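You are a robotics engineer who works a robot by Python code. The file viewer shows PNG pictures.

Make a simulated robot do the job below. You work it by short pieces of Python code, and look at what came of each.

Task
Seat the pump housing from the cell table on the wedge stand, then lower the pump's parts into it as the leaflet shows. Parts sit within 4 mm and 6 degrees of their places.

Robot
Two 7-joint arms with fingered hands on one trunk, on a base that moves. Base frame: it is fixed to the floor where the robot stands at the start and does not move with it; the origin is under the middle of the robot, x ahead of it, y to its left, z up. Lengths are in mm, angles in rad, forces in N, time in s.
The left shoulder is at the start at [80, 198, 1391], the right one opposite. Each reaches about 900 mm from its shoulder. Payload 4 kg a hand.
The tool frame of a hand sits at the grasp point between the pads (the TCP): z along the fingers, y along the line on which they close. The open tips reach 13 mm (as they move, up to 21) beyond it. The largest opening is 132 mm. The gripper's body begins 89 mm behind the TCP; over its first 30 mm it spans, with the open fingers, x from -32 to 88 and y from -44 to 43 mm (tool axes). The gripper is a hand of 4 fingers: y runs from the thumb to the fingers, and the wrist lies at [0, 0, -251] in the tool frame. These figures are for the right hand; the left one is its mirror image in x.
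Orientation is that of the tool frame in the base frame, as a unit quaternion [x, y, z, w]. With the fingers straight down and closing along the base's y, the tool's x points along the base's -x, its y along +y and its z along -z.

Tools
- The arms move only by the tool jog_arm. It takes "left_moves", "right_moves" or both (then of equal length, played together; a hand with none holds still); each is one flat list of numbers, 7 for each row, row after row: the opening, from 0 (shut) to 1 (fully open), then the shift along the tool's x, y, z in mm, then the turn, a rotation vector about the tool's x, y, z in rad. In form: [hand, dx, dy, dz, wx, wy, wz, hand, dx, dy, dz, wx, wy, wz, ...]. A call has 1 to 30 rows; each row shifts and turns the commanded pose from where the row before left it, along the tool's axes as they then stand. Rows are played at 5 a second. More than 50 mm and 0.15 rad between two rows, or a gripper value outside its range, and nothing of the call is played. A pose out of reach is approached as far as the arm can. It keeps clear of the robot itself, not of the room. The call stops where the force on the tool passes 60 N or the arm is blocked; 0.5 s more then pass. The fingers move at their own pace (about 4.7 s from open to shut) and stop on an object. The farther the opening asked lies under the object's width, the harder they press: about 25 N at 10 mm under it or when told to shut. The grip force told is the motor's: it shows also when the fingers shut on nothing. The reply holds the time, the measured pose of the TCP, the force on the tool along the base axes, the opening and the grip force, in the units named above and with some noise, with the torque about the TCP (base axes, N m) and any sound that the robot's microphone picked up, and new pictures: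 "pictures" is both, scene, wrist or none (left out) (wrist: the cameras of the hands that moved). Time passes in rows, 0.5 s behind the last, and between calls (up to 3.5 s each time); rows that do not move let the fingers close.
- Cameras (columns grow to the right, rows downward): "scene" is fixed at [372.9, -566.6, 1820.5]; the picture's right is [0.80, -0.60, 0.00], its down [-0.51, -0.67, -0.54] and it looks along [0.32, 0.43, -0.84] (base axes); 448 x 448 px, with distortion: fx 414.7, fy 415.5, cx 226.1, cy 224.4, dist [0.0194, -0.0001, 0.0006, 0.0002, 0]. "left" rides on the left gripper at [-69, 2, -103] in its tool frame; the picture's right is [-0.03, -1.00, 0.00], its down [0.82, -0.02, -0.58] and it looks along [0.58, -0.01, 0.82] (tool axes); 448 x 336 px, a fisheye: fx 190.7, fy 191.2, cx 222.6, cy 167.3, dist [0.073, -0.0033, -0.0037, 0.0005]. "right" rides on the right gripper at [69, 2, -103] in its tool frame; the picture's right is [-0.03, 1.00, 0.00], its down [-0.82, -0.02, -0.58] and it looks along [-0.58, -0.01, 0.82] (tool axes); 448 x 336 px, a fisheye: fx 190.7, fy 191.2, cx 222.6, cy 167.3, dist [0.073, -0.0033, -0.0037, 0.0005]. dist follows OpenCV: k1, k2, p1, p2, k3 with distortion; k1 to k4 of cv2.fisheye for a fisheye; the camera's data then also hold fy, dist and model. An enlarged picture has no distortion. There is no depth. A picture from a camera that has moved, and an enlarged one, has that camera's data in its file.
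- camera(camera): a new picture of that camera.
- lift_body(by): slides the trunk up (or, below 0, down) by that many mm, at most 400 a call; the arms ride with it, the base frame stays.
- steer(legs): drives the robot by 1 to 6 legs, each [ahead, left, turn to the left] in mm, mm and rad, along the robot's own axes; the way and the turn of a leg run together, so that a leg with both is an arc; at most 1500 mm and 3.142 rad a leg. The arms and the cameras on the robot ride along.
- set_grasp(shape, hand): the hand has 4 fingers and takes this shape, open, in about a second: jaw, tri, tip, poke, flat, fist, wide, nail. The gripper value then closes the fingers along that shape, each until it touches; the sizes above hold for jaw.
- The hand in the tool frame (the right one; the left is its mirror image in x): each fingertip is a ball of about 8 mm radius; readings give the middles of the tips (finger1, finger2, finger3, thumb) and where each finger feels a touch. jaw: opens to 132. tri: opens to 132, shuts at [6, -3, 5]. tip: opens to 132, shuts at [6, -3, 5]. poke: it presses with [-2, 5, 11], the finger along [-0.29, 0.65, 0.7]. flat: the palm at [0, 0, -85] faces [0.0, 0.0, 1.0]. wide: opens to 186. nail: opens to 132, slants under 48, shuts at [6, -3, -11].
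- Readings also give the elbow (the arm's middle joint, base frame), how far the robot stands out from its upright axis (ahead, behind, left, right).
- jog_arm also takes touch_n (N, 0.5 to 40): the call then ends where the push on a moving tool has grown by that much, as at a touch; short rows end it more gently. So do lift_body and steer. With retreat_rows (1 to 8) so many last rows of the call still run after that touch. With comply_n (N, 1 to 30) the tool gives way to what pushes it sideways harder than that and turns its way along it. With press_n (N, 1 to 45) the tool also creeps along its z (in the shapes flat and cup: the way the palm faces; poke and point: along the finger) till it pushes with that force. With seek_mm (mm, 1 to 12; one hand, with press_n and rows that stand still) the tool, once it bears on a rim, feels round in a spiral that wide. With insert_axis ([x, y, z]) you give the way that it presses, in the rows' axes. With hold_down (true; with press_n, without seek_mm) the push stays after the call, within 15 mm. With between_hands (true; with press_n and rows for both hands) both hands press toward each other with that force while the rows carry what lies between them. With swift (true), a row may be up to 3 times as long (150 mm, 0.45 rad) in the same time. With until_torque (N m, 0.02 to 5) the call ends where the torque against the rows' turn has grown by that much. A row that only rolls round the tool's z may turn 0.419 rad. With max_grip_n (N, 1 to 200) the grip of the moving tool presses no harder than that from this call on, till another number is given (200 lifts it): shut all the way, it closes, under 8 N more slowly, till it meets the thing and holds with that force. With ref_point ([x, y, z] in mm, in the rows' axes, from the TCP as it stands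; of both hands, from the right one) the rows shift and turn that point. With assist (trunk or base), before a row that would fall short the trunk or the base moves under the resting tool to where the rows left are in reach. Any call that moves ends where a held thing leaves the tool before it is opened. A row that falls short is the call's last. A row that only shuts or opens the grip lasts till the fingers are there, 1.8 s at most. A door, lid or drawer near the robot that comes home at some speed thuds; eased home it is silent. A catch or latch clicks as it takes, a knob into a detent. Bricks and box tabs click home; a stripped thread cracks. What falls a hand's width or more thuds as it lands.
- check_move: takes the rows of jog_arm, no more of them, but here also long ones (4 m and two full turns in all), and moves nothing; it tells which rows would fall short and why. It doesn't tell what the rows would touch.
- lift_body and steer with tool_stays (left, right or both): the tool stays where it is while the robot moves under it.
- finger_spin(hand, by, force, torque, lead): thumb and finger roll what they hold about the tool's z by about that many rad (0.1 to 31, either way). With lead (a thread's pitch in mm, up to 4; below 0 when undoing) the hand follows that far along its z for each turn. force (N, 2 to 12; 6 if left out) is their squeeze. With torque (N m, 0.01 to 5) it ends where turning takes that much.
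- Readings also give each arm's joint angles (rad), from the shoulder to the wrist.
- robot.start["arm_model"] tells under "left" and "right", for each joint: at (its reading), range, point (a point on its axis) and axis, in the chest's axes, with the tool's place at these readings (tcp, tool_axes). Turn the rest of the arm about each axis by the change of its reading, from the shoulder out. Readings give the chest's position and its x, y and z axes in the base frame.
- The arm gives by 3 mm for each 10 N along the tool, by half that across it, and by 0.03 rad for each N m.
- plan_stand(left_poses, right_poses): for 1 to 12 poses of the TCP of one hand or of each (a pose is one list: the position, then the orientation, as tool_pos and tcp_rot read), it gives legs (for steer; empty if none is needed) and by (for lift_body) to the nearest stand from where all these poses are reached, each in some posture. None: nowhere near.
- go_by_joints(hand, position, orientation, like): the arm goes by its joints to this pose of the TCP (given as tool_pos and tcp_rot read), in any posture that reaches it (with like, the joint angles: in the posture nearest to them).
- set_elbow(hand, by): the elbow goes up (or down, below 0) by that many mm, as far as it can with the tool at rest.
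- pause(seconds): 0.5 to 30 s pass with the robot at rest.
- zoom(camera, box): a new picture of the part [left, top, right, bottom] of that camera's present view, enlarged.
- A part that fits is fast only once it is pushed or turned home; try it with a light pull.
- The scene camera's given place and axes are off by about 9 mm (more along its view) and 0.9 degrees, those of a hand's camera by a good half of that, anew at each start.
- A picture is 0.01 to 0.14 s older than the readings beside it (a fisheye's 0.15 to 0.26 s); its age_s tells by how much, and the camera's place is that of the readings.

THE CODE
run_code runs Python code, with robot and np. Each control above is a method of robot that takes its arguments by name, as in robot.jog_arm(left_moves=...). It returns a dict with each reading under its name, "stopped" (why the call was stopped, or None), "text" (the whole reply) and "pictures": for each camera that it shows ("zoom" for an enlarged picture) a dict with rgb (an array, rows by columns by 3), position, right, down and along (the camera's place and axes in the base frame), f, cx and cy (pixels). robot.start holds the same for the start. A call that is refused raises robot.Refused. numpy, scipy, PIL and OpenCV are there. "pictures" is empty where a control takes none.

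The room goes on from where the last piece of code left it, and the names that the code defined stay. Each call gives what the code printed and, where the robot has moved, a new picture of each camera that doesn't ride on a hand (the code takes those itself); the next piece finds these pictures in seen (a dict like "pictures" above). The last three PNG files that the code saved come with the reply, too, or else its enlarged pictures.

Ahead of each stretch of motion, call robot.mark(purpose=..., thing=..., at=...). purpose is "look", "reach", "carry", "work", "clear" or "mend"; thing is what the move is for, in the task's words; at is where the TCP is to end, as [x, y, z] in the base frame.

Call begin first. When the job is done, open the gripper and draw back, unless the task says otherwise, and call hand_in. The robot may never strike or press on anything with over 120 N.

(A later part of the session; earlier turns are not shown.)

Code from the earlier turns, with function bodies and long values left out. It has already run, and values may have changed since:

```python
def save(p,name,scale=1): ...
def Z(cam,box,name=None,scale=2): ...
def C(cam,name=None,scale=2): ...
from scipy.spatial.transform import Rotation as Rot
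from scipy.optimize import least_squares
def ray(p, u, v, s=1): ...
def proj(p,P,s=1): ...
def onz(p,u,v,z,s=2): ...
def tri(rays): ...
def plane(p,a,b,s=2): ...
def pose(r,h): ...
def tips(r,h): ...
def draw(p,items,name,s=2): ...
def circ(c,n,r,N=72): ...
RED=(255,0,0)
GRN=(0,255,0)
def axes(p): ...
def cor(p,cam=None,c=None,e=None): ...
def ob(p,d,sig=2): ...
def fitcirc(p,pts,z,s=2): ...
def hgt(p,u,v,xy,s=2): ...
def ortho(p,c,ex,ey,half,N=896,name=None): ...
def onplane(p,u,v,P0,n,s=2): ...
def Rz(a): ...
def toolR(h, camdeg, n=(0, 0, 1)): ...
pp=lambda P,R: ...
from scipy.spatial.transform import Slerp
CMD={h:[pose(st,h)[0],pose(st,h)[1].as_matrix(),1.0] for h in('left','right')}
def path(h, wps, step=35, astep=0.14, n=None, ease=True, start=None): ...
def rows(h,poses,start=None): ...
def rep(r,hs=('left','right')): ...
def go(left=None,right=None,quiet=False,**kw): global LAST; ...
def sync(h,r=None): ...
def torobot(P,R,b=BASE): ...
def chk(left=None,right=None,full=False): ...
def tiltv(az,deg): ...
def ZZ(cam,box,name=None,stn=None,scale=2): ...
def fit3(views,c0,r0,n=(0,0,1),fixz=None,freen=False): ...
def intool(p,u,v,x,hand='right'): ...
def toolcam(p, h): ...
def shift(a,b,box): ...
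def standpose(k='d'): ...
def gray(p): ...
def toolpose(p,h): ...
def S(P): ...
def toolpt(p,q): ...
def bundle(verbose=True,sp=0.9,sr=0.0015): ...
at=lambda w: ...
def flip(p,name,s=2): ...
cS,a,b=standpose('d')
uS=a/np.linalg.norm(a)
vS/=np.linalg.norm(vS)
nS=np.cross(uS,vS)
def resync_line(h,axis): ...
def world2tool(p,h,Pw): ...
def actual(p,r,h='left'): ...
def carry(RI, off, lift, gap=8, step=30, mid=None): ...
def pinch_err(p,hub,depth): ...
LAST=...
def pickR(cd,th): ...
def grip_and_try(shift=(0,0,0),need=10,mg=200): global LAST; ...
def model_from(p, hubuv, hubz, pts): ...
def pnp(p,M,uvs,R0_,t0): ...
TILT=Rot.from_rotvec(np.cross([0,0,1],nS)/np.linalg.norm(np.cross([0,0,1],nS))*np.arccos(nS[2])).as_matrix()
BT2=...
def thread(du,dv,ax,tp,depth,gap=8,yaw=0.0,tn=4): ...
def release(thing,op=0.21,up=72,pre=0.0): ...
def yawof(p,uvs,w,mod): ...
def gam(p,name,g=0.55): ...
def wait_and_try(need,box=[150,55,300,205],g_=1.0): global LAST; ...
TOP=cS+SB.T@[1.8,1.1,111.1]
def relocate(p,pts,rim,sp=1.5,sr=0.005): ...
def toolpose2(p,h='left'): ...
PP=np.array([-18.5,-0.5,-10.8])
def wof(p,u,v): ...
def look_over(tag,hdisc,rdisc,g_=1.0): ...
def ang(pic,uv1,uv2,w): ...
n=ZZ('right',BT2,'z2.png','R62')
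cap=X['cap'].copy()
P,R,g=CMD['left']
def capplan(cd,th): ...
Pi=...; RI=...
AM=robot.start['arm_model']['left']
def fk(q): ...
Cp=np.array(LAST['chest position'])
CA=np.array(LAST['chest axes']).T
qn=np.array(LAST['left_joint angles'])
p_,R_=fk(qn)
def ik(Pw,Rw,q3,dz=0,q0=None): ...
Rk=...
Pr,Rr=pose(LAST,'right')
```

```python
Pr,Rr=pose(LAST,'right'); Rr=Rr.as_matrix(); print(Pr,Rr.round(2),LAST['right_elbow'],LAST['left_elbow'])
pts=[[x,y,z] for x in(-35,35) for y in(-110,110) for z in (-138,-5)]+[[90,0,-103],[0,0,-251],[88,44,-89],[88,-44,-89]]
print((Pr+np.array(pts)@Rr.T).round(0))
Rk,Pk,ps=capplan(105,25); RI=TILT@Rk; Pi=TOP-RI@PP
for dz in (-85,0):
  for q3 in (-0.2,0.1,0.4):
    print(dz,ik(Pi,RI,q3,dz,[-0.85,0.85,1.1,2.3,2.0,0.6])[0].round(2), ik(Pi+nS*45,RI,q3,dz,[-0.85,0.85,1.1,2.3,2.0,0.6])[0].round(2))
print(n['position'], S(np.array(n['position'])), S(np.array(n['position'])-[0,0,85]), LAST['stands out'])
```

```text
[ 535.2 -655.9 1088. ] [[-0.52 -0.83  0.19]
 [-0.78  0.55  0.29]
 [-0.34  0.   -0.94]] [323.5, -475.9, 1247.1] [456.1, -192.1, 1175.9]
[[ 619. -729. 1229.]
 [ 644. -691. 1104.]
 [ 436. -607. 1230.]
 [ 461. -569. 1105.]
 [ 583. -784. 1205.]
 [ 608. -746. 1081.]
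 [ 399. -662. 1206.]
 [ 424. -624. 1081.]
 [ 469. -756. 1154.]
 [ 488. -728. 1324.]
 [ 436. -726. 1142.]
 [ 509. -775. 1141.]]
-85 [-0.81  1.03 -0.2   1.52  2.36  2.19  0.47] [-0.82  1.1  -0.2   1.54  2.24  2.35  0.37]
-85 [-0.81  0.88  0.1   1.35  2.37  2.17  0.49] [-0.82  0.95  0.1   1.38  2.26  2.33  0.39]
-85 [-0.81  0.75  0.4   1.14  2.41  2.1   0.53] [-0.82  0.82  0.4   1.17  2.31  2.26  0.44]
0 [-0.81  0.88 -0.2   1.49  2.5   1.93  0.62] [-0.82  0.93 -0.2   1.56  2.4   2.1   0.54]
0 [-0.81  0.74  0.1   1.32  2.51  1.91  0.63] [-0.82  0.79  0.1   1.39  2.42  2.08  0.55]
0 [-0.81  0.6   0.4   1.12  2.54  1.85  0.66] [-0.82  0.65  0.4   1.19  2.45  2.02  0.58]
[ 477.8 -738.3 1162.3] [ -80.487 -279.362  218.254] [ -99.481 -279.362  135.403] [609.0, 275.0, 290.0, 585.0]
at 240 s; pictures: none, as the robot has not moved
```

```python
P,R,g=CMD['left']
ps=path('left',[(P+nS*14,R,g),(P+nS*42+[4,14,0],R,g),(np.array([775,-290,1092.]),Slerp([0,1],Rot.from_matrix([R,Rk]))(0.55).as_matrix(),0.26),(Pk+[0,0,112],Rk,0.23)],step=34)
print(chk(left=ps))
robot.mark(purpose='reach',thing='red cap',at=list(map(float,Pk)))
r=go(left=ps)
s1=ZZ('scene',[300,300,390,390],'z1.png','scene'); n1=ZZ('right',[155,165,265,275],None,'R63'); flip(n1,'z2.png')
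if not r['stopped']:
    z0=r['chest position'][2]; LAST=r=robot.lift_body(by=-85); CMD['left'][0]=CMD['left'][0]+[0,0,-85]; CMD['right'][0]=CMD['right'][0]+[0,0,-85]; rep(r,['left','right']); print(z0,r['chest position'])
    c1=ZZ('left',[150,50,300,200],'z3.png','L64')
```

```text
every row is in reach
t 244.1 stopped: None
left pos [ 912.6  -48.3 1022.6] d_cmd [-3.9  1.1 -1.1] drot [3. 3. 4.] F [-0.5, 0.2, 0.2] T [0.01, -0.01, 0.01] w 30.9 gf 0.1
   tips [[-17.9, 24.6, -9.8], [17.2, 23.7, -9.6], [17.6, -23.7, -10.7], [-19.5, -22.7, -11.7]] q [0.22, 0.737, 0.23, 1.002, 2.735, 2.295, -0.431]
   left joints allow a turn about the tool's z of : [2.618, -3.316]
   stops so far : 1
   chest [198.2, -121.6, 1357.8]
t 245.7 stopped: None
left pos [913.3 -48.6 939.8] d_cmd [-3.2  0.8  1.1] drot [ 3. -0.  4.] F [0.3, -0.3, 0.1] T [0.01, -0.04, 0.0] w 30.9 gf 0.0
   tips [[-17.9, 24.6, -9.8], [17.2, 23.7, -9.6], [17.6, -23.7, -10.7], [-19.5, -22.7, -11.7]] q [0.22, 0.756, 0.188, 1.033, 2.728, 2.306, -0.435]
right pos [ 534.5 -654.7 1003.6] d_cmd [-0.1  1.   0.3] drot [-4. -2.  1.] F [0.9, 0.1, 0.6] T [0.01, 0.02, -0.01] w 160.0 gf 0.0
   tips [[17.8, 88.3, -4.9], [-17.6, 88.0, -3.6], [-18.1, -87.8, -3.7], [19.0, -88.6, -4.2]] q [0.777, 0.072, 1.642, 0.225, 2.231, 2.838, -1.536]
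   stops so far : 1
   chest [197.4, -120.1, 1271.8]
1357.8 [197.4, -120.1, 1271.8]
at 246 s; pictures: scene, z1.png, z2.png, z3.png
```

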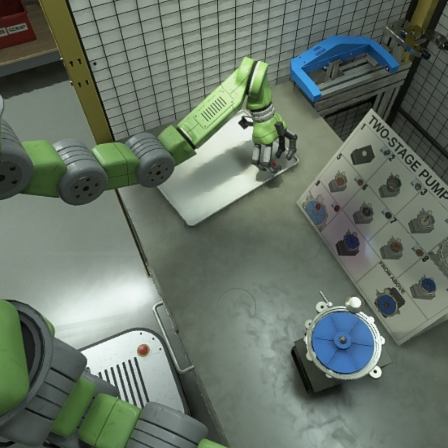

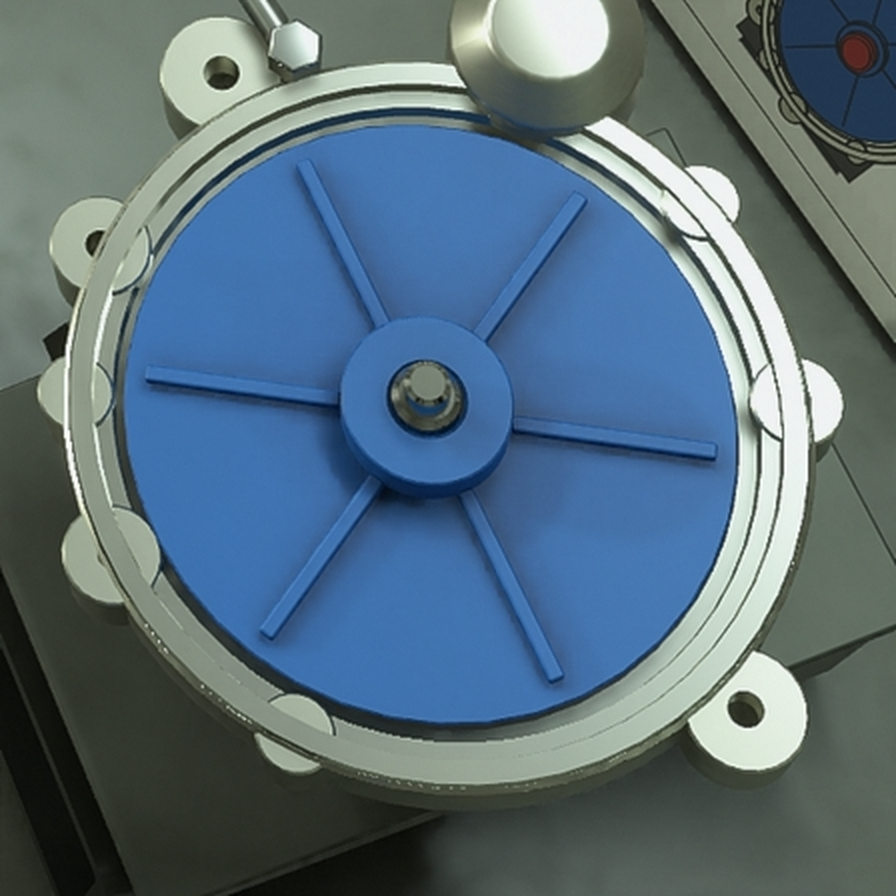

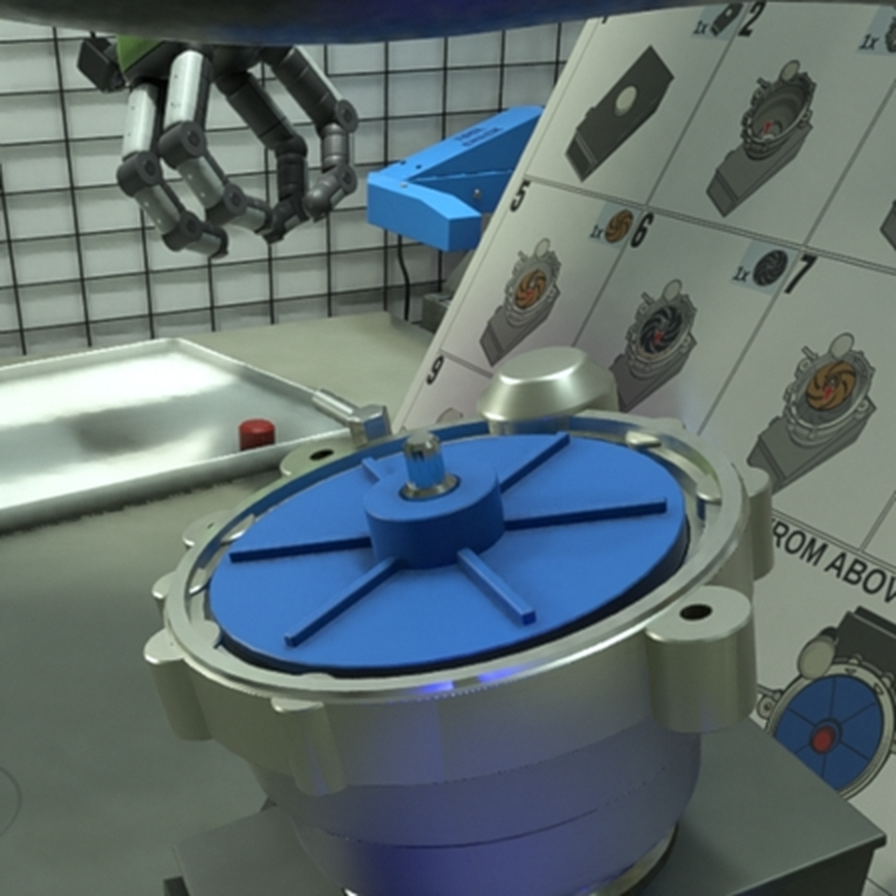

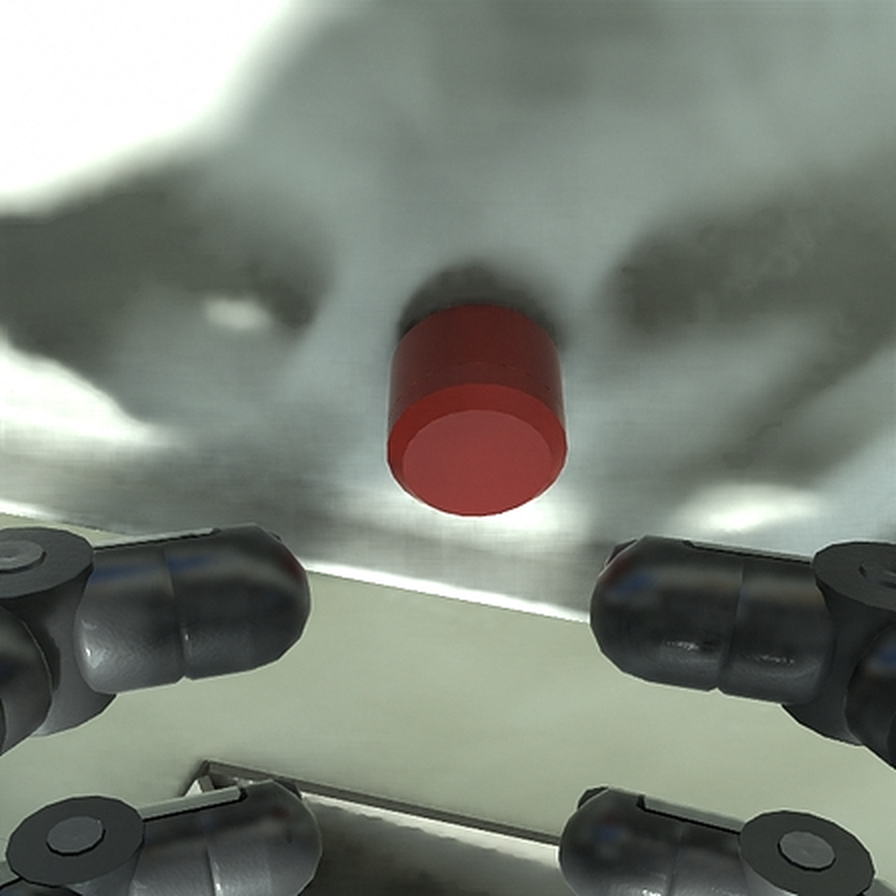

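```python
hub=onz(cor(c1),478,461,cap[2]); e=pinch_err(c1,hub,4.3); print(hub,cap,e)
EZ=np.array([0,0,1.])
draw(cor(c1),[('line',circ(hub,EZ,9),GRN),('line',circ(hub-[0,0,2],EZ,11),GRN),('line',circ(hub-[0,0,14.7],EZ,11),GRN)],'z1.png')
n2=ZZ('right',[140,170,270,300],None,'R65'); flip(n2,'z2.png')
```

```text
[912.159 -28.727 917.929] [911.486 -28.622 917.929] [  3.39   -1.466 -27.57 ]
at 246 s; pictures: z1.png, z2.png
```

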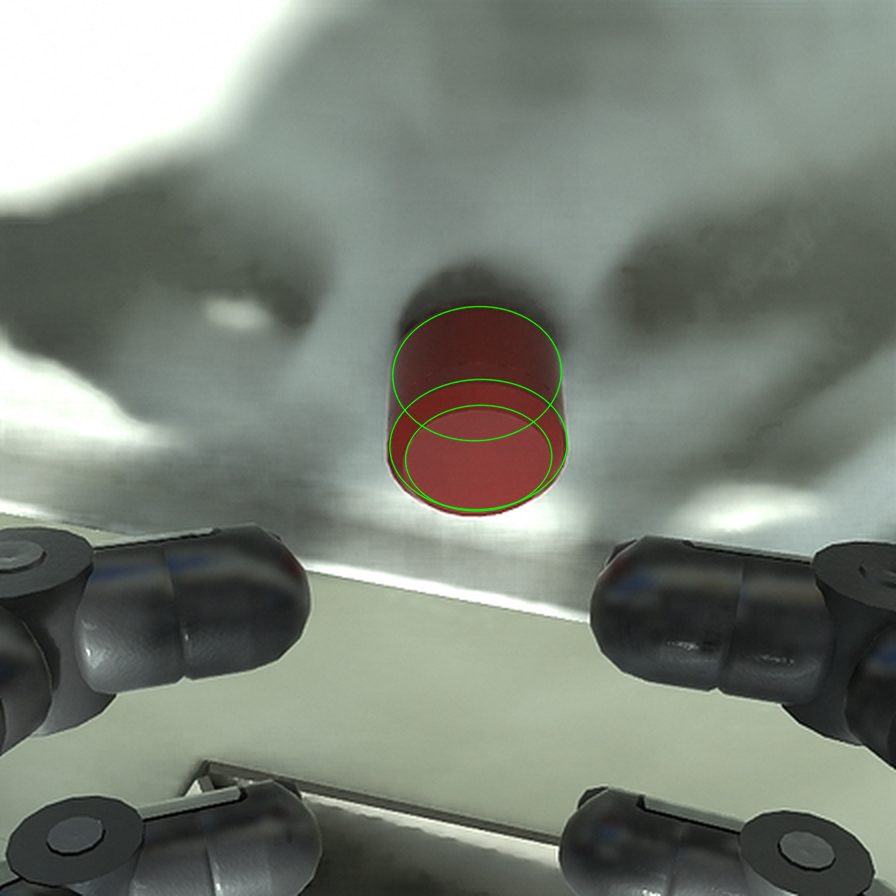

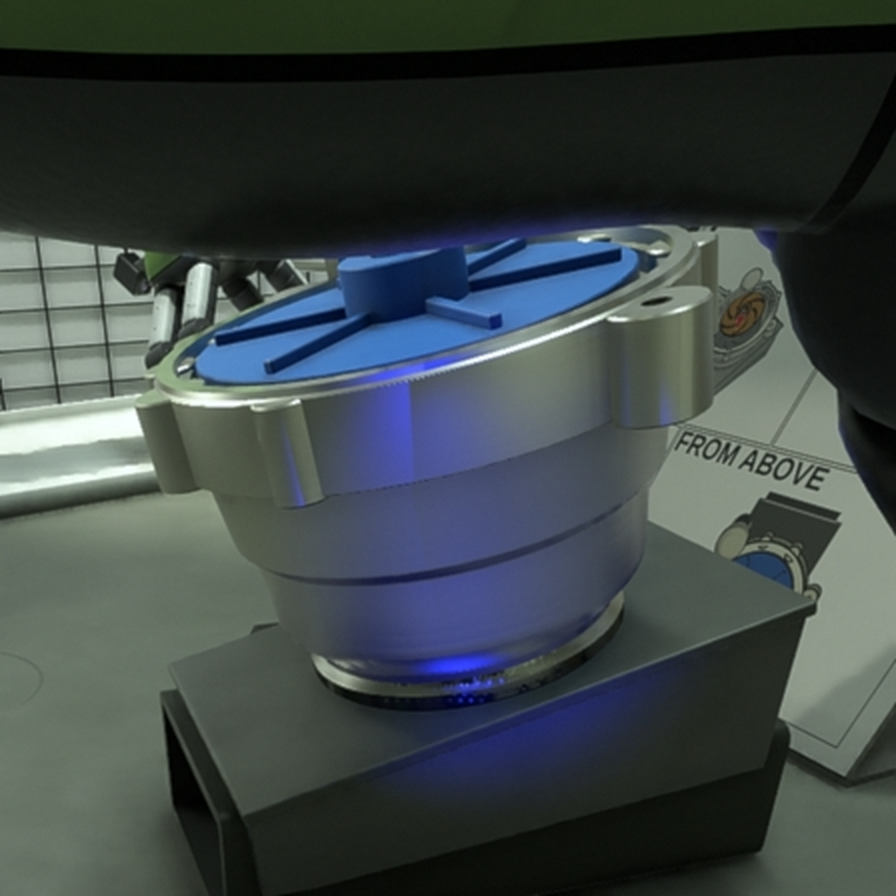

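```python
hub=onz(cor(c1),477,463.5,cap[2]+0.2); e=pinch_err(c1,hub,4.5); print(e)
P,R,g=CMD['left']; Pg=P+e
r=go(left=[(Pg+[0,0,k],R,g) for k in (21,14,8,3,0)],touch_n=3.5)
c2=ZZ('left',[170,95,280,205],'z1.png','L66')
```

```text
[  3.343  -1.715 -27.57 ]
t 247.7 stopped: None
left pos [917.4 -50.3 910.5] d_cmd [-2.5  0.8 -0.6] drot [5. 1. 1.] F [0.8, 0.9, 1.0] T [0.02, 0.0, -0.02] w 30.9 gf 0.0
   tips [[-18.3, 23.4, -11.1], [17.2, 23.7, -9.6], [17.6, -23.7, -10.7], [-19.5, -22.7, -11.7]] q [0.215, 0.764, 0.138, 0.998, 2.794, 2.189, -0.387]
   left_touch : [[-22.2, 20.1, -2.8], None, None, None]
   left joints allow a turn about the tool's z of : [2.618, -3.316]
   stops so far : 1
   chest [197.1, -120.1, 1271.8]
at 248 s; pictures: scene, z1.png
```

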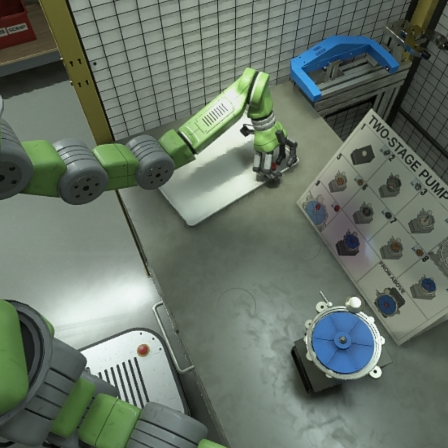

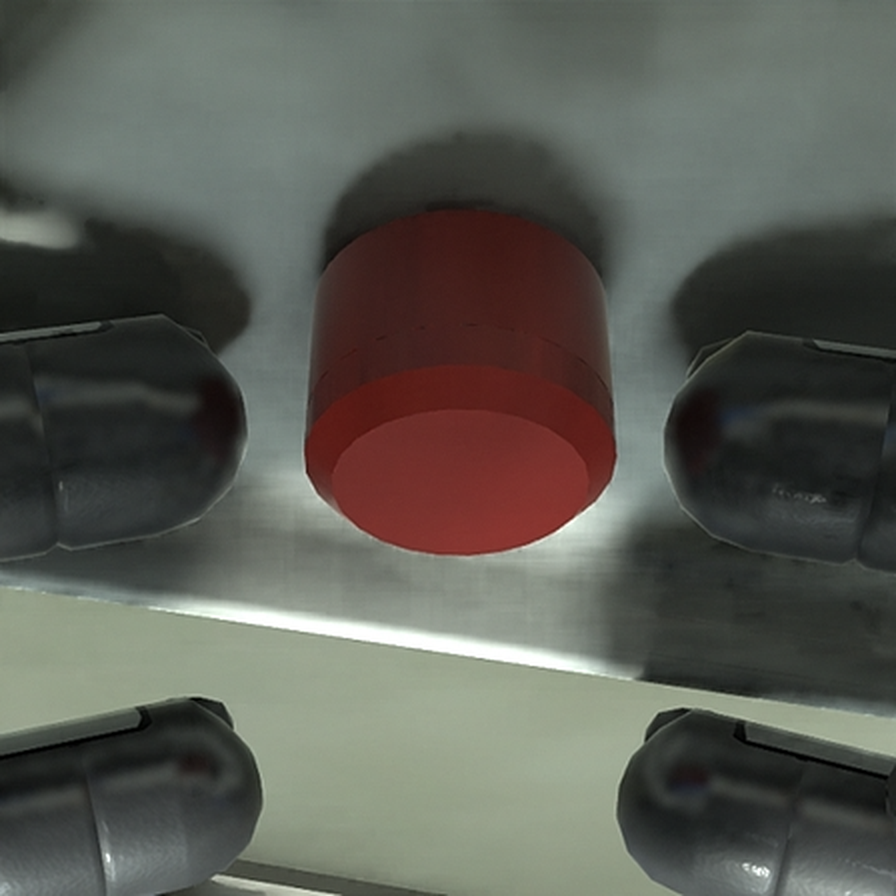

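```python
Pt,Rt=toolpose(c2,'left'); print('floor by touch',Pt+Rt@np.array([-22.2,20.1,-2.8]))
h2,er=tri([ray(cor(c1),477,463.5,2),ray(cor(c2),460,484,2)]); print(h2,er)
for zt in (917,918,919):
    h2=onz(cor(c2),460,484,zt); print(zt,h2,pinch_err(c2,h2,4.5), np.linalg.norm(onz(cor(c2),305,452,zt-2)-onz(cor(c2),616,456,zt-2)), np.linalg.norm(onz(cor(c1),387,448,zt-2)-onz(cor(c1),567,448,zt-2)))
h2=onz(cor(c2),460,484,918)
draw(cor(c2),[('line',circ(h2,EZ,9),GRN),('line',circ(h2-[0,0,2],EZ,11),GRN),('line',circ(h2-[0,0,15],EZ,11),GRN),('pt',h2-[0,0,4.5],GRN),('pt',Pt+Rt@PP,RED),('pt',Pt+Rt@np.array([-18.3, 23.4, -11.1]),RED),('pt',Pt+Rt@np.array([-19.5, -22.7, -11.7]),RED)],'z1.png')
```

```text
floor by touch [893.458 -36.19  905.027]
[910.259 -23.166 924.103] [0.2, 0.2]
917 [913.742 -33.026 917.   ] [ 0.423 -2.213 -1.396] 22.880950596915532 22.59364668766825
918 [913.286 -31.634 918.   ] [-0.033 -0.822 -0.396] 22.516178182199276 22.34268885545072
919 [912.83  -30.243 919.   ] [-0.489  0.57   0.604] 22.151405767483016 22.091731023233304
at 248 s; pictures: z1.png
```

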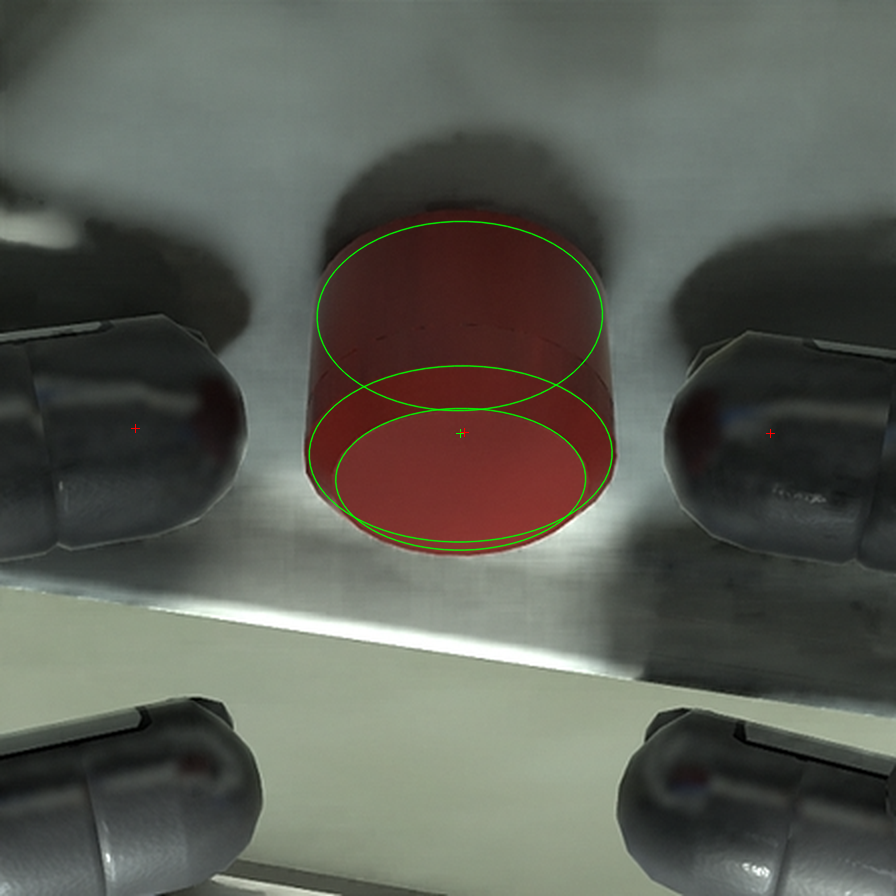

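```python
P,R,g=CMD['left']; P=P+[-0.3,0.7,0.6]
r=go(left=[(P,R,0.2)]+[(P,R,0)]*2,max_grip_n=10)
c3,c4,r=wait_and_try(8,box=[170,95,280,205])
```

```text
t 250.4 stopped: None
left pos [916.1 -50.2 911.6] d_cmd [-3.5  0.2 -0.1] drot [ 5. -1.  5.] F [-0.1, -0.3, -0.4] T [-0.01, -0.02, -0.02] w 6.5 gf 10.3
   tips [[-17.7, 15.5, -9.9], [17.7, 6.7, -12.0], [18.0, -6.5, -10.5], [-18.8, -15.4, -10.9]] q [0.216, 0.761, 0.14, 1.004, 2.794, 2.192, -0.389]
   left_mean force : [0.36, 0.11, -0.06]
   left_touch : [[-19.6, 10.9, -12.9], None, None, [-18.9, -10.3, -13.4]]
   right_mean force : [0.25, -0.29, -0.12]
   left joints allow a turn about the tool's z of : [2.618, -3.316]
   stops so far : 1
   chest [197.3, -120.1, 1271.8]
t 250.4 stopped: None
left pos [916.1 -50.2 911.6] d_cmd [-3.5  0.2 -0.1] drot [ 5. -1.  5.] F [-0.1, -0.3, -0.4] T [-0.01, -0.02, -0.02] w 6.5 gf 10.3
   tips [[-17.7, 15.5, -9.9], [17.7, 6.7, -12.0], [18.0, -6.5, -10.5], [-18.8, -15.4, -10.9]] q [0.216, 0.761, 0.14, 1.004, 2.794, 2.192, -0.389]
   left_mean force : [0.36, 0.11, -0.06]
   left_touch : [[-19.6, 10.9, -12.9], None, None, [-18.9, -10.3, -13.4]]
   right_mean force : [0.25, -0.29, -0.12]
   left joints allow a turn about the tool's z of : [2.618, -3.316]
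   stops so far : 1
   chest [197.3, -120.1, 1271.8]
t 251.2 stopped: None
left pos [918.6 -51.  924.8] d_cmd [-1.  -0.6  0.1] drot [ 7. -2.  6.] F [-0.8, 0.8, -1.7] T [-0.01, 0.0, -0.02] w 6.5 gf 9.9
   tips [[-17.7, 15.5, -9.9], [17.7, 6.7, -12.0], [18.0, -6.5, -10.5], [-18.8, -15.4, -10.9]] q [0.215, 0.764, 0.161, 1.009, 2.768, 2.236, -0.403]
   left_touch : [[-19.5, 11.5, -12.1], None, None, [-19.7, -11.0, -13.3]]
   left joints allow a turn about the tool's z of : [2.618, -3.316]
   stops so far : 1
   chest [197.3, -120.2, 1271.8]
at 251 s; pictures: scene, z1.png, z2.png
```

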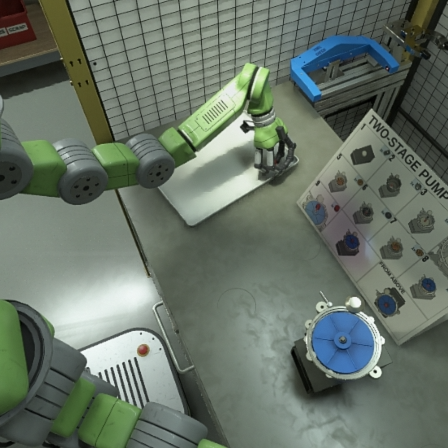

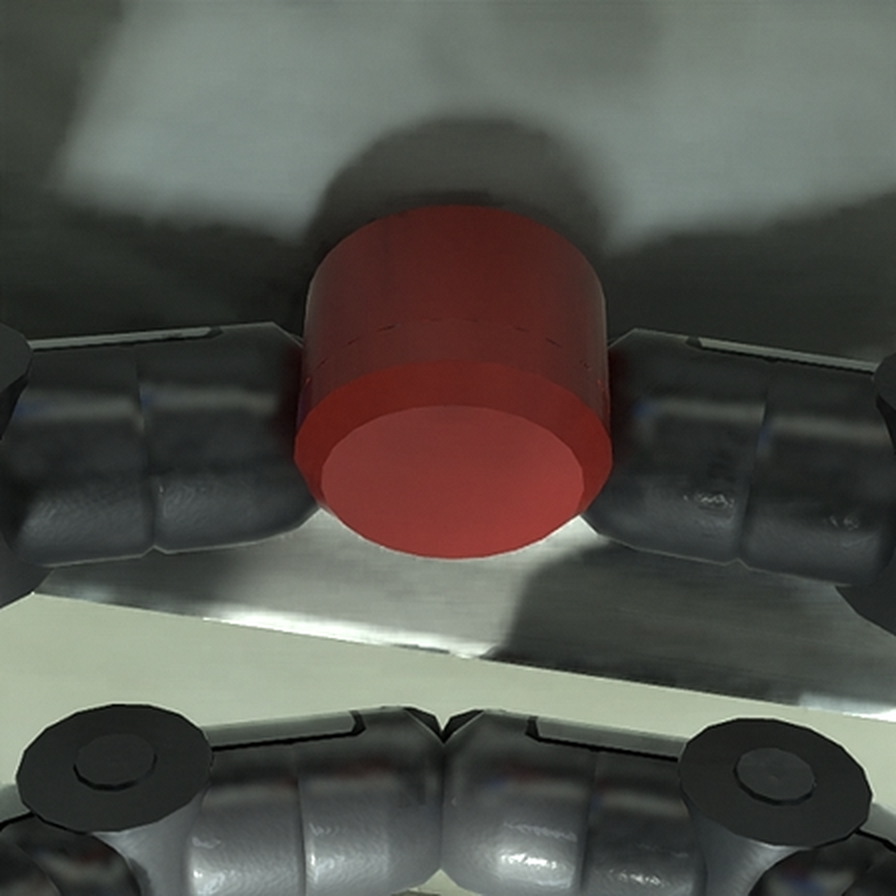

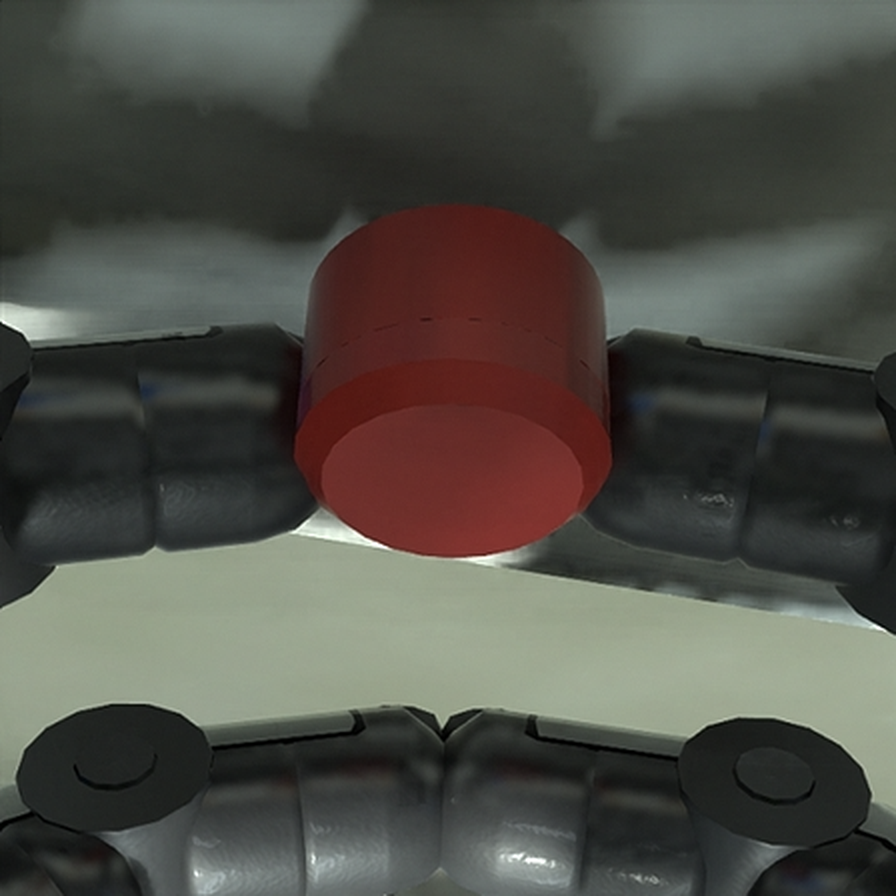

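```python
def capfit(p,top,ch,bot,t0,ax0,free=False):
    kt=toolcam(p,'left'); th=np.linspace(0,2*np.pi,1441)
    def f(x):
        a_=Rot.from_rotvec([x[5],x[6],0]).apply(ax0); e1=np.cross(a_,[0,1,0]); e1/=np.linalg.norm(e1); e2=np.cross(a_,e1); out=[]
        for uvs,h,rr in((top,0,x[4]),(ch,2,11),(bot,x[3],11)):
            q=proj(kt,x[:3]-a_*h+rr*(np.outer(np.cos(th),e1)+np.outer(np.sin(th),e2)),2); c=q.mean(0)
            for uv in uvs:
                d=np.linalg.norm(q-uv,axis=1); i=d.argmin(); t=q[(i+1)%1440]-q[i-1]; nn=np.array([t[1],-t[0]])/np.linalg.norm(t); out.append((np.array(uv)-q[i])@nn)
        return np.r_[out,x[5:]*(10 if free else 200)]
    s=least_squares(f,np.r_[t0,15,9,0,0],diff_step=None); print(s.x[:5].round(2),np.degrees(s.x[5:]).round(1),s.fun.round(1))
    return s.x[:3],s.x[3],Rot.from_rotvec([s.x[5],s.x[6],0]).as_matrix()
Pt,Rt=toolpose(c3,'left')
A_=([(321,480),(583,482),(452,404),(452,556)],[(295,453),(611,452),(452,358)],[(455,205),(330,252),(580,248)])
capfit(c4,*A_,PP+Rt.T@[0,0,5],Rt.T@EZ,True)
tp,Hc,dR=capfit(c4,*A_,PP+Rt.T@[0,0,5],Rt.T@EZ)
Rp=dR@Rt.T; off=tp+Rp@np.array([0,0,-Hc]); print(tp,off)
Pt,Rt=toolpose(c4,'left'); hw=Pt+Rt@tp; ax=Rt@Rp[:,2]
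draw(cor(c4),[('line',circ(hw,ax,9),GRN),('line',circ(hw-2*ax,ax,11),GRN),('line',circ(hw-Hc*ax,ax,11),GRN)],'z1.png')
```

```text
[-18.52   0.52 -18.49  15.55   9.  ] [2.2 0.9] [-0.1 -0.1  0.4 -0.3  0.5  0.6 -0.6  0.8 -0.6 -0.7  0.4  0.2]
[-18.5    0.43 -18.4   15.45   9.03] [0.4 0.4] [-0.6  1.4  0.1 -1.6  0.4  1.  -1.4  0.5  1.5 -2.2  1.5  1.4]
[-18.499   0.43  -18.399] [-24.849   0.334  -4.317]
at 251 s; pictures: z1.png
```

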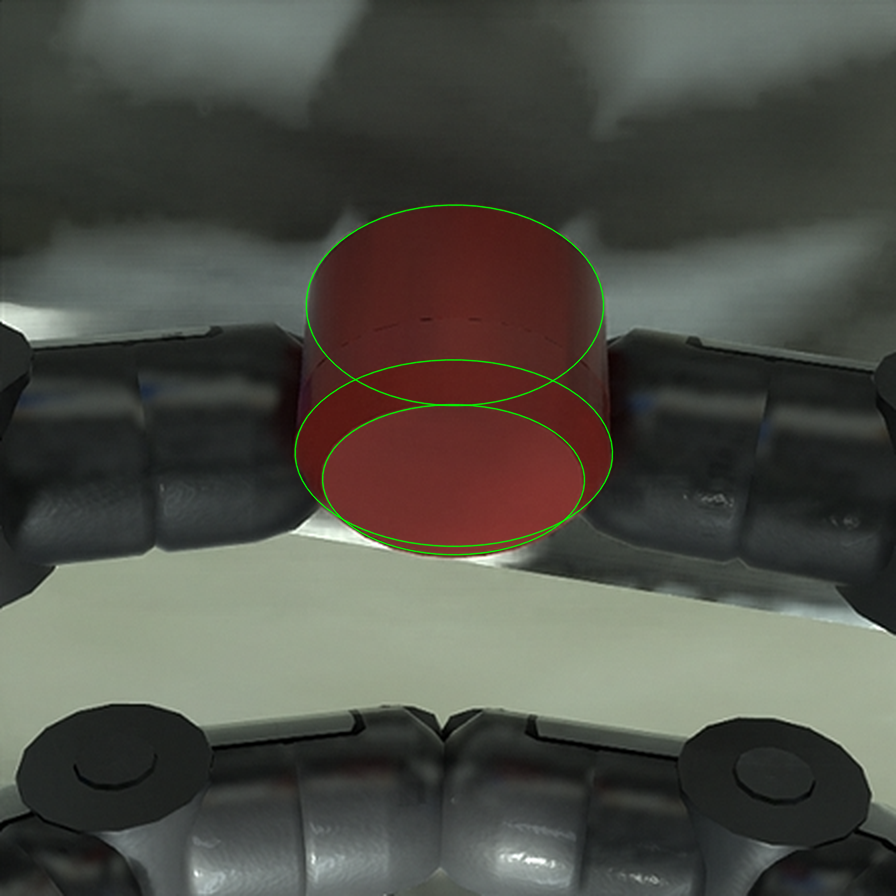

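```python
RI=TILT@Rp.T
robot.mark(purpose='carry',thing='red cap',at=list(map(float,TOP-nS*11-RI@off)))
LAST=r=robot.lift_body(by=85); CMD['left'][0]=CMD['left'][0]+[0,0,85]; CMD['right'][0]=CMD['right'][0]+[0,0,85]; rep(r,['left'])
ps=carry(RI,off,6,gap=6); print(len(ps),chk(left=ps))
print([tuple(S(p[0]+p[1]@off).round(0)) for p in ps[-7:]])
if r['left_grip_force']>6 and 'every row' in chk(left=ps):
    r=go(left=ps)
    d1=ZZ('left',[170,85,280,195],'z1.png','L70'); d2=ZZ('right',[185,180,245,240],'z2.png','R70'); print(BT2)
    Pt,Rt=toolpose(d1,'left'); print(S(Pt+Rt@off),S(TOP))
```

```text
t 252.8 stopped: None
left pos [ 917.5  -51.  1008.7] d_cmd [-2.1 -0.6 -1. ] drot [ 7. -2.  6.] F [0.2, 0.1, 0.4] T [0.01, -0.05, 0.02] w 6.5 gf 10.3
   tips [[-17.7, 15.5, -9.9], [17.7, 6.7, -12.0], [18.0, -6.5, -10.5], [-18.8, -15.4, -10.9]] q [0.216, 0.763, 0.171, 1.002, 2.768, 2.238, -0.405]
   left_touch : [[-19.5, 10.9, -13.2], None, None, [-18.9, -10.2, -12.8]]
   stops so far : 1
   chest [197.6, -119.4, 1356.9]
20 every row is in reach
[(np.float64(28.0), np.float64(156.0), np.float64(136.0)), (np.float64(23.0), np.float64(125.0), np.float64(138.0)), (np.float64(18.0), np.float64(96.0), np.float64(140.0)), (np.float64(12.0), np.float64(64.0), np.float64(139.0)), (np.float64(6.0), np.float64(34.0), np.float64(137.0)), (np.float64(4.0), np.float64(10.0), np.float64(130.0)), (np.float64(2.0), np.float64(1.0), np.float64(117.0))]
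t 257.3 stopped: None
left pos [ 666.3 -528.6 1092.2] d_cmd [-0.7 -2.5  1. ] drot [ 3.  4. -1.] F [-0.6, -0.1, 0.0] T [-0.01, 0.0, -0.01] w 6.5 gf 10.4
   tips [[-17.7, 15.5, -9.9], [17.7, 6.7, -12.0], [18.0, -6.5, -10.5], [-18.8, -15.4, -10.9]] q [-0.815, 0.731, 0.213, 1.225, 2.491, 1.948, 0.621]
   left_touch : [[-19.5, 11.1, -12.6], None, None, [-19.2, -9.9, -13.2]]
   left joints allow a turn about the tool's z of : [3.665, -2.269]
   stops so far : 1
   chest [196.9, -121.6, 1357.3]
[173, 192, 249, 268]
[  2.803  -1.496 117.472] [  1.8   1.1 111.1]
at 257 s; pictures: scene, z1.png, z2.png
```

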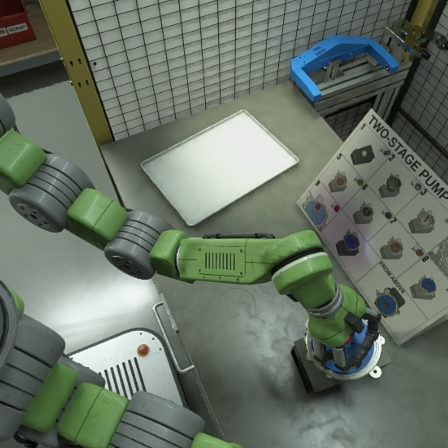

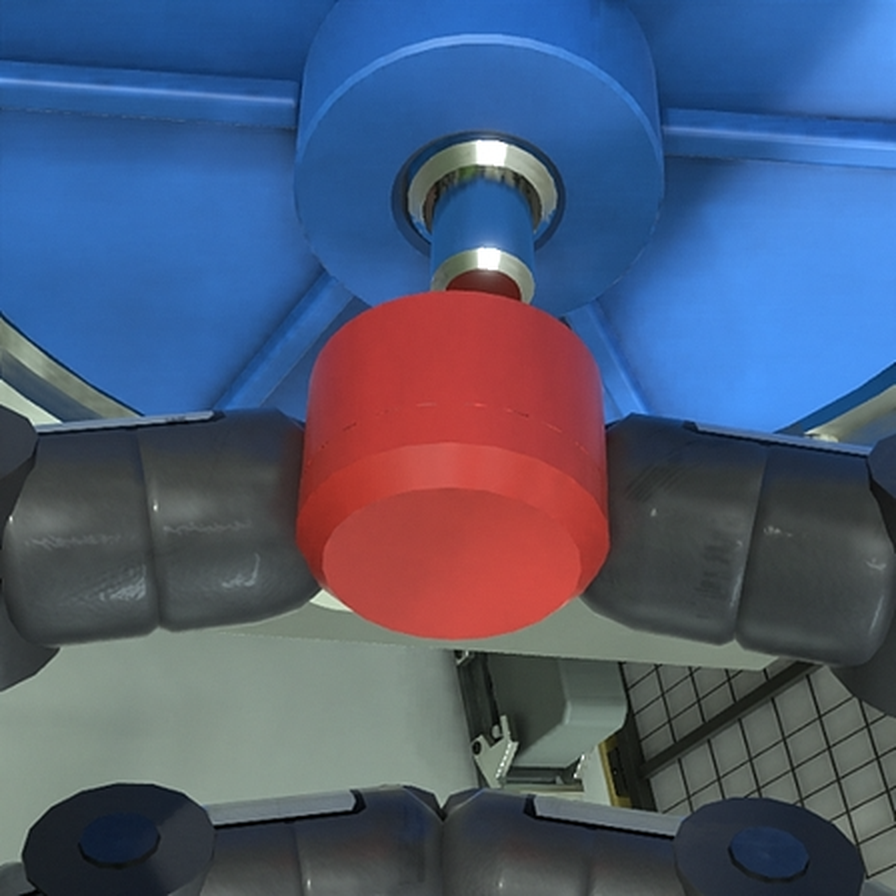

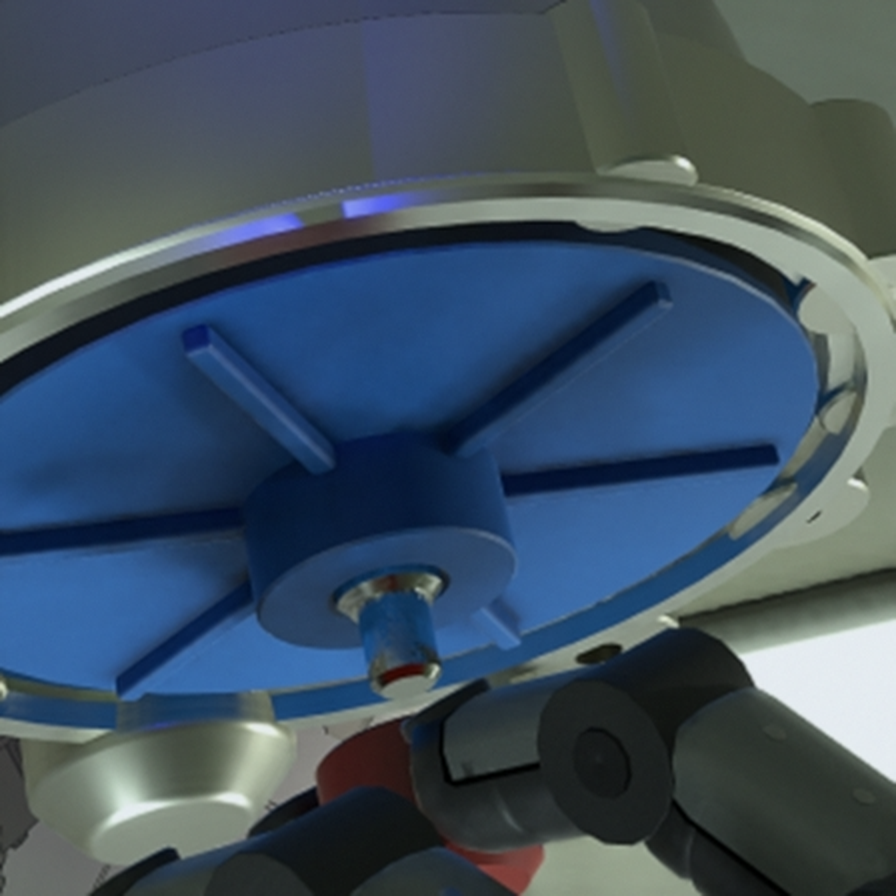

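```python
Pt,Rt=toolpose(d1,'left'); cb=Pt+Rt@off; ax=Rt@Rp[:,2]; print('cap bottom',S(cb),np.degrees([ax@uS,ax@vS]))
for dw in (-1,0,1):
    w=100.4+dw
    Q=np.array([S(onplane(d1,u,v,cS+nS*(w-0.5),nS)) for u,v in [(294,180),(664,188),(478,35),(340,88),(620,88),(320,258),(632,268)]])
    s=least_squares(lambda x:np.linalg.norm(Q[:,:2]-x[:2],axis=1)-x[2],[0,0,15]); 
    Q2=np.array([S(onplane(d1,u,v,cS+nS*(w+10.7-1),nS)) for u,v in [(432,287),(535,289),(484,249),(447,261),(521,262)]])
    s2=least_squares(lambda x:np.linalg.norm(Q2[:,:2]-x[:2],axis=1)-x[2],[0,0,4]); 
    Q3=np.array([S(onplane(d1,u,v,cS+nS*(w-0.5),nS)) for u,v in [(408,196),(558,197),(483,140),(430,156),(537,157)]])
    s3=least_squares(lambda x:np.linalg.norm(Q3[:,:2]-x[:2],axis=1)-x[2],[0,0,6]); 
    print(w,'hub',s.x.round(2),'stub',s2.x.round(2),'shaft',s3.x.round(2))
d3=ZZ('right',[190,208,236,254],None,'R70')
draw(cor(d3),[('line',circ(cb,ax,11),GRN),('line',circ(cb+ax*(Hc-2),ax,11),GRN),('line',circ(TOP-nS,nS,4),RED),('line',circ(TOP-nS*11.2,nS,15),RED)],'z2.png')
```

```text
cap bottom [  2.803  -1.496 117.472] [ 0.209 -0.146]
99.4 hub [ 2.8   1.78 14.75] stub [2.85 2.23 3.93] shaft [3.14 1.79 6.03]
100.4 hub [ 2.28  2.48 14.59] stub [2.27 3.01 3.88] shaft [2.62 2.49 5.97]
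101.4 hub [ 1.76  3.18 14.43] stub [1.68 3.79 3.83] shaft [2.09 3.19 5.9 ]
at 257 s; pictures: z2.png
```

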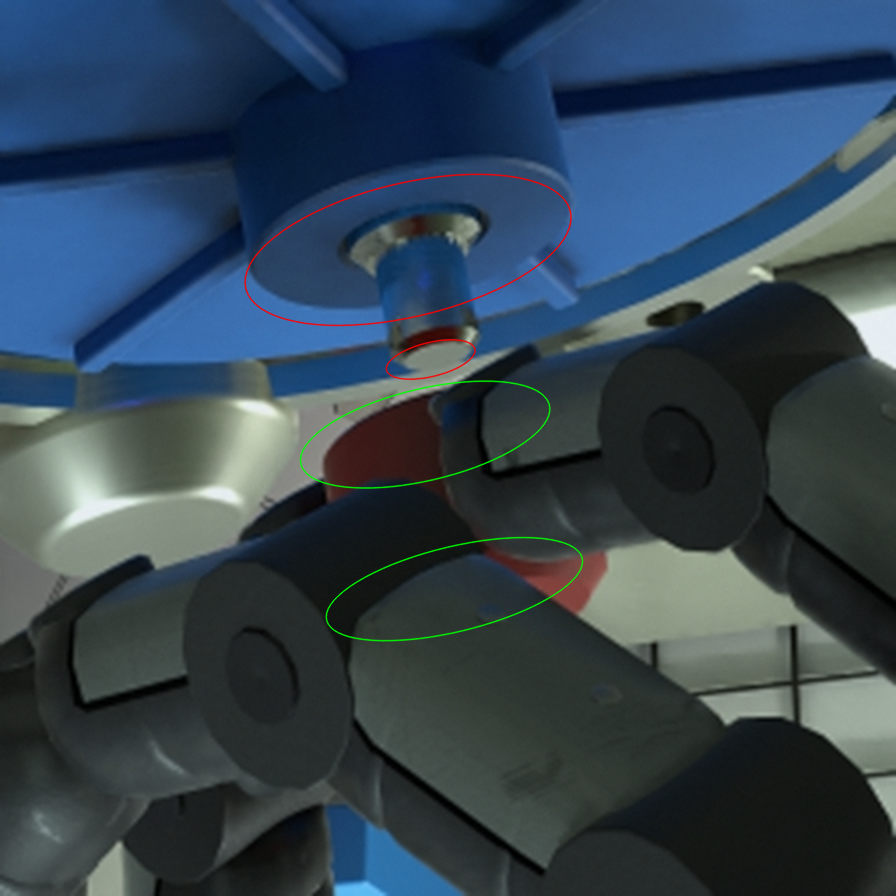

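```python
P,R,g=CMD['left']; P1=P+uS*0.7+vS*2.5
r=go(left=[(P1-nS*3,R,g),(P1-nS*6.5,R,g)],touch_n=3)
d4=ZZ('left',[170,85,280,195],'z1.png','L71'); d5=ZZ('right',[190,208,236,254],None,'R71')
Pt,Rt=toolpose(d4,'left'); cb=Pt+Rt@off; ax=Rt@Rp[:,2]; print('cap bottom',S(cb),np.degrees([ax@uS,ax@vS]))
draw(cor(d5),[('line',circ(cb,ax,11),GRN),('line',circ(cb+ax*(Hc-2),ax,11),GRN),('line',circ(TOP-nS,nS,4),RED),('line',circ(TOP-nS*11.2,nS,15),RED)],'z2.png')
```

```text
t 258.7 stopped: None
left pos [ 669.4 -525.4 1086.1] d_cmd [-0.4 -1.   1. ] drot [-0.  4.  1.] F [0.2, 0.1, 0.5] T [0.02, 0.01, -0.03] w 6.5 gf 9.9
   tips [[-17.7, 15.5, -9.9], [17.7, 6.7, -12.0], [18.0, -6.5, -10.5], [-18.8, -15.4, -10.9]] q [-0.806, 0.717, 0.209, 1.234, 2.505, 1.932, 0.621]
   left_touch : [[-20.3, 10.5, -13.3], None, None, [-19.0, -10.5, -12.7]]
   left joints allow a turn about the tool's z of : [3.665, -2.269]
   stops so far : 1
   chest [196.8, -121.7, 1357.3]
cap bottom [  3.676   2.444 111.089] [ 0.074 -0.002]
at 259 s; pictures: scene, z1.png, z2.png
```

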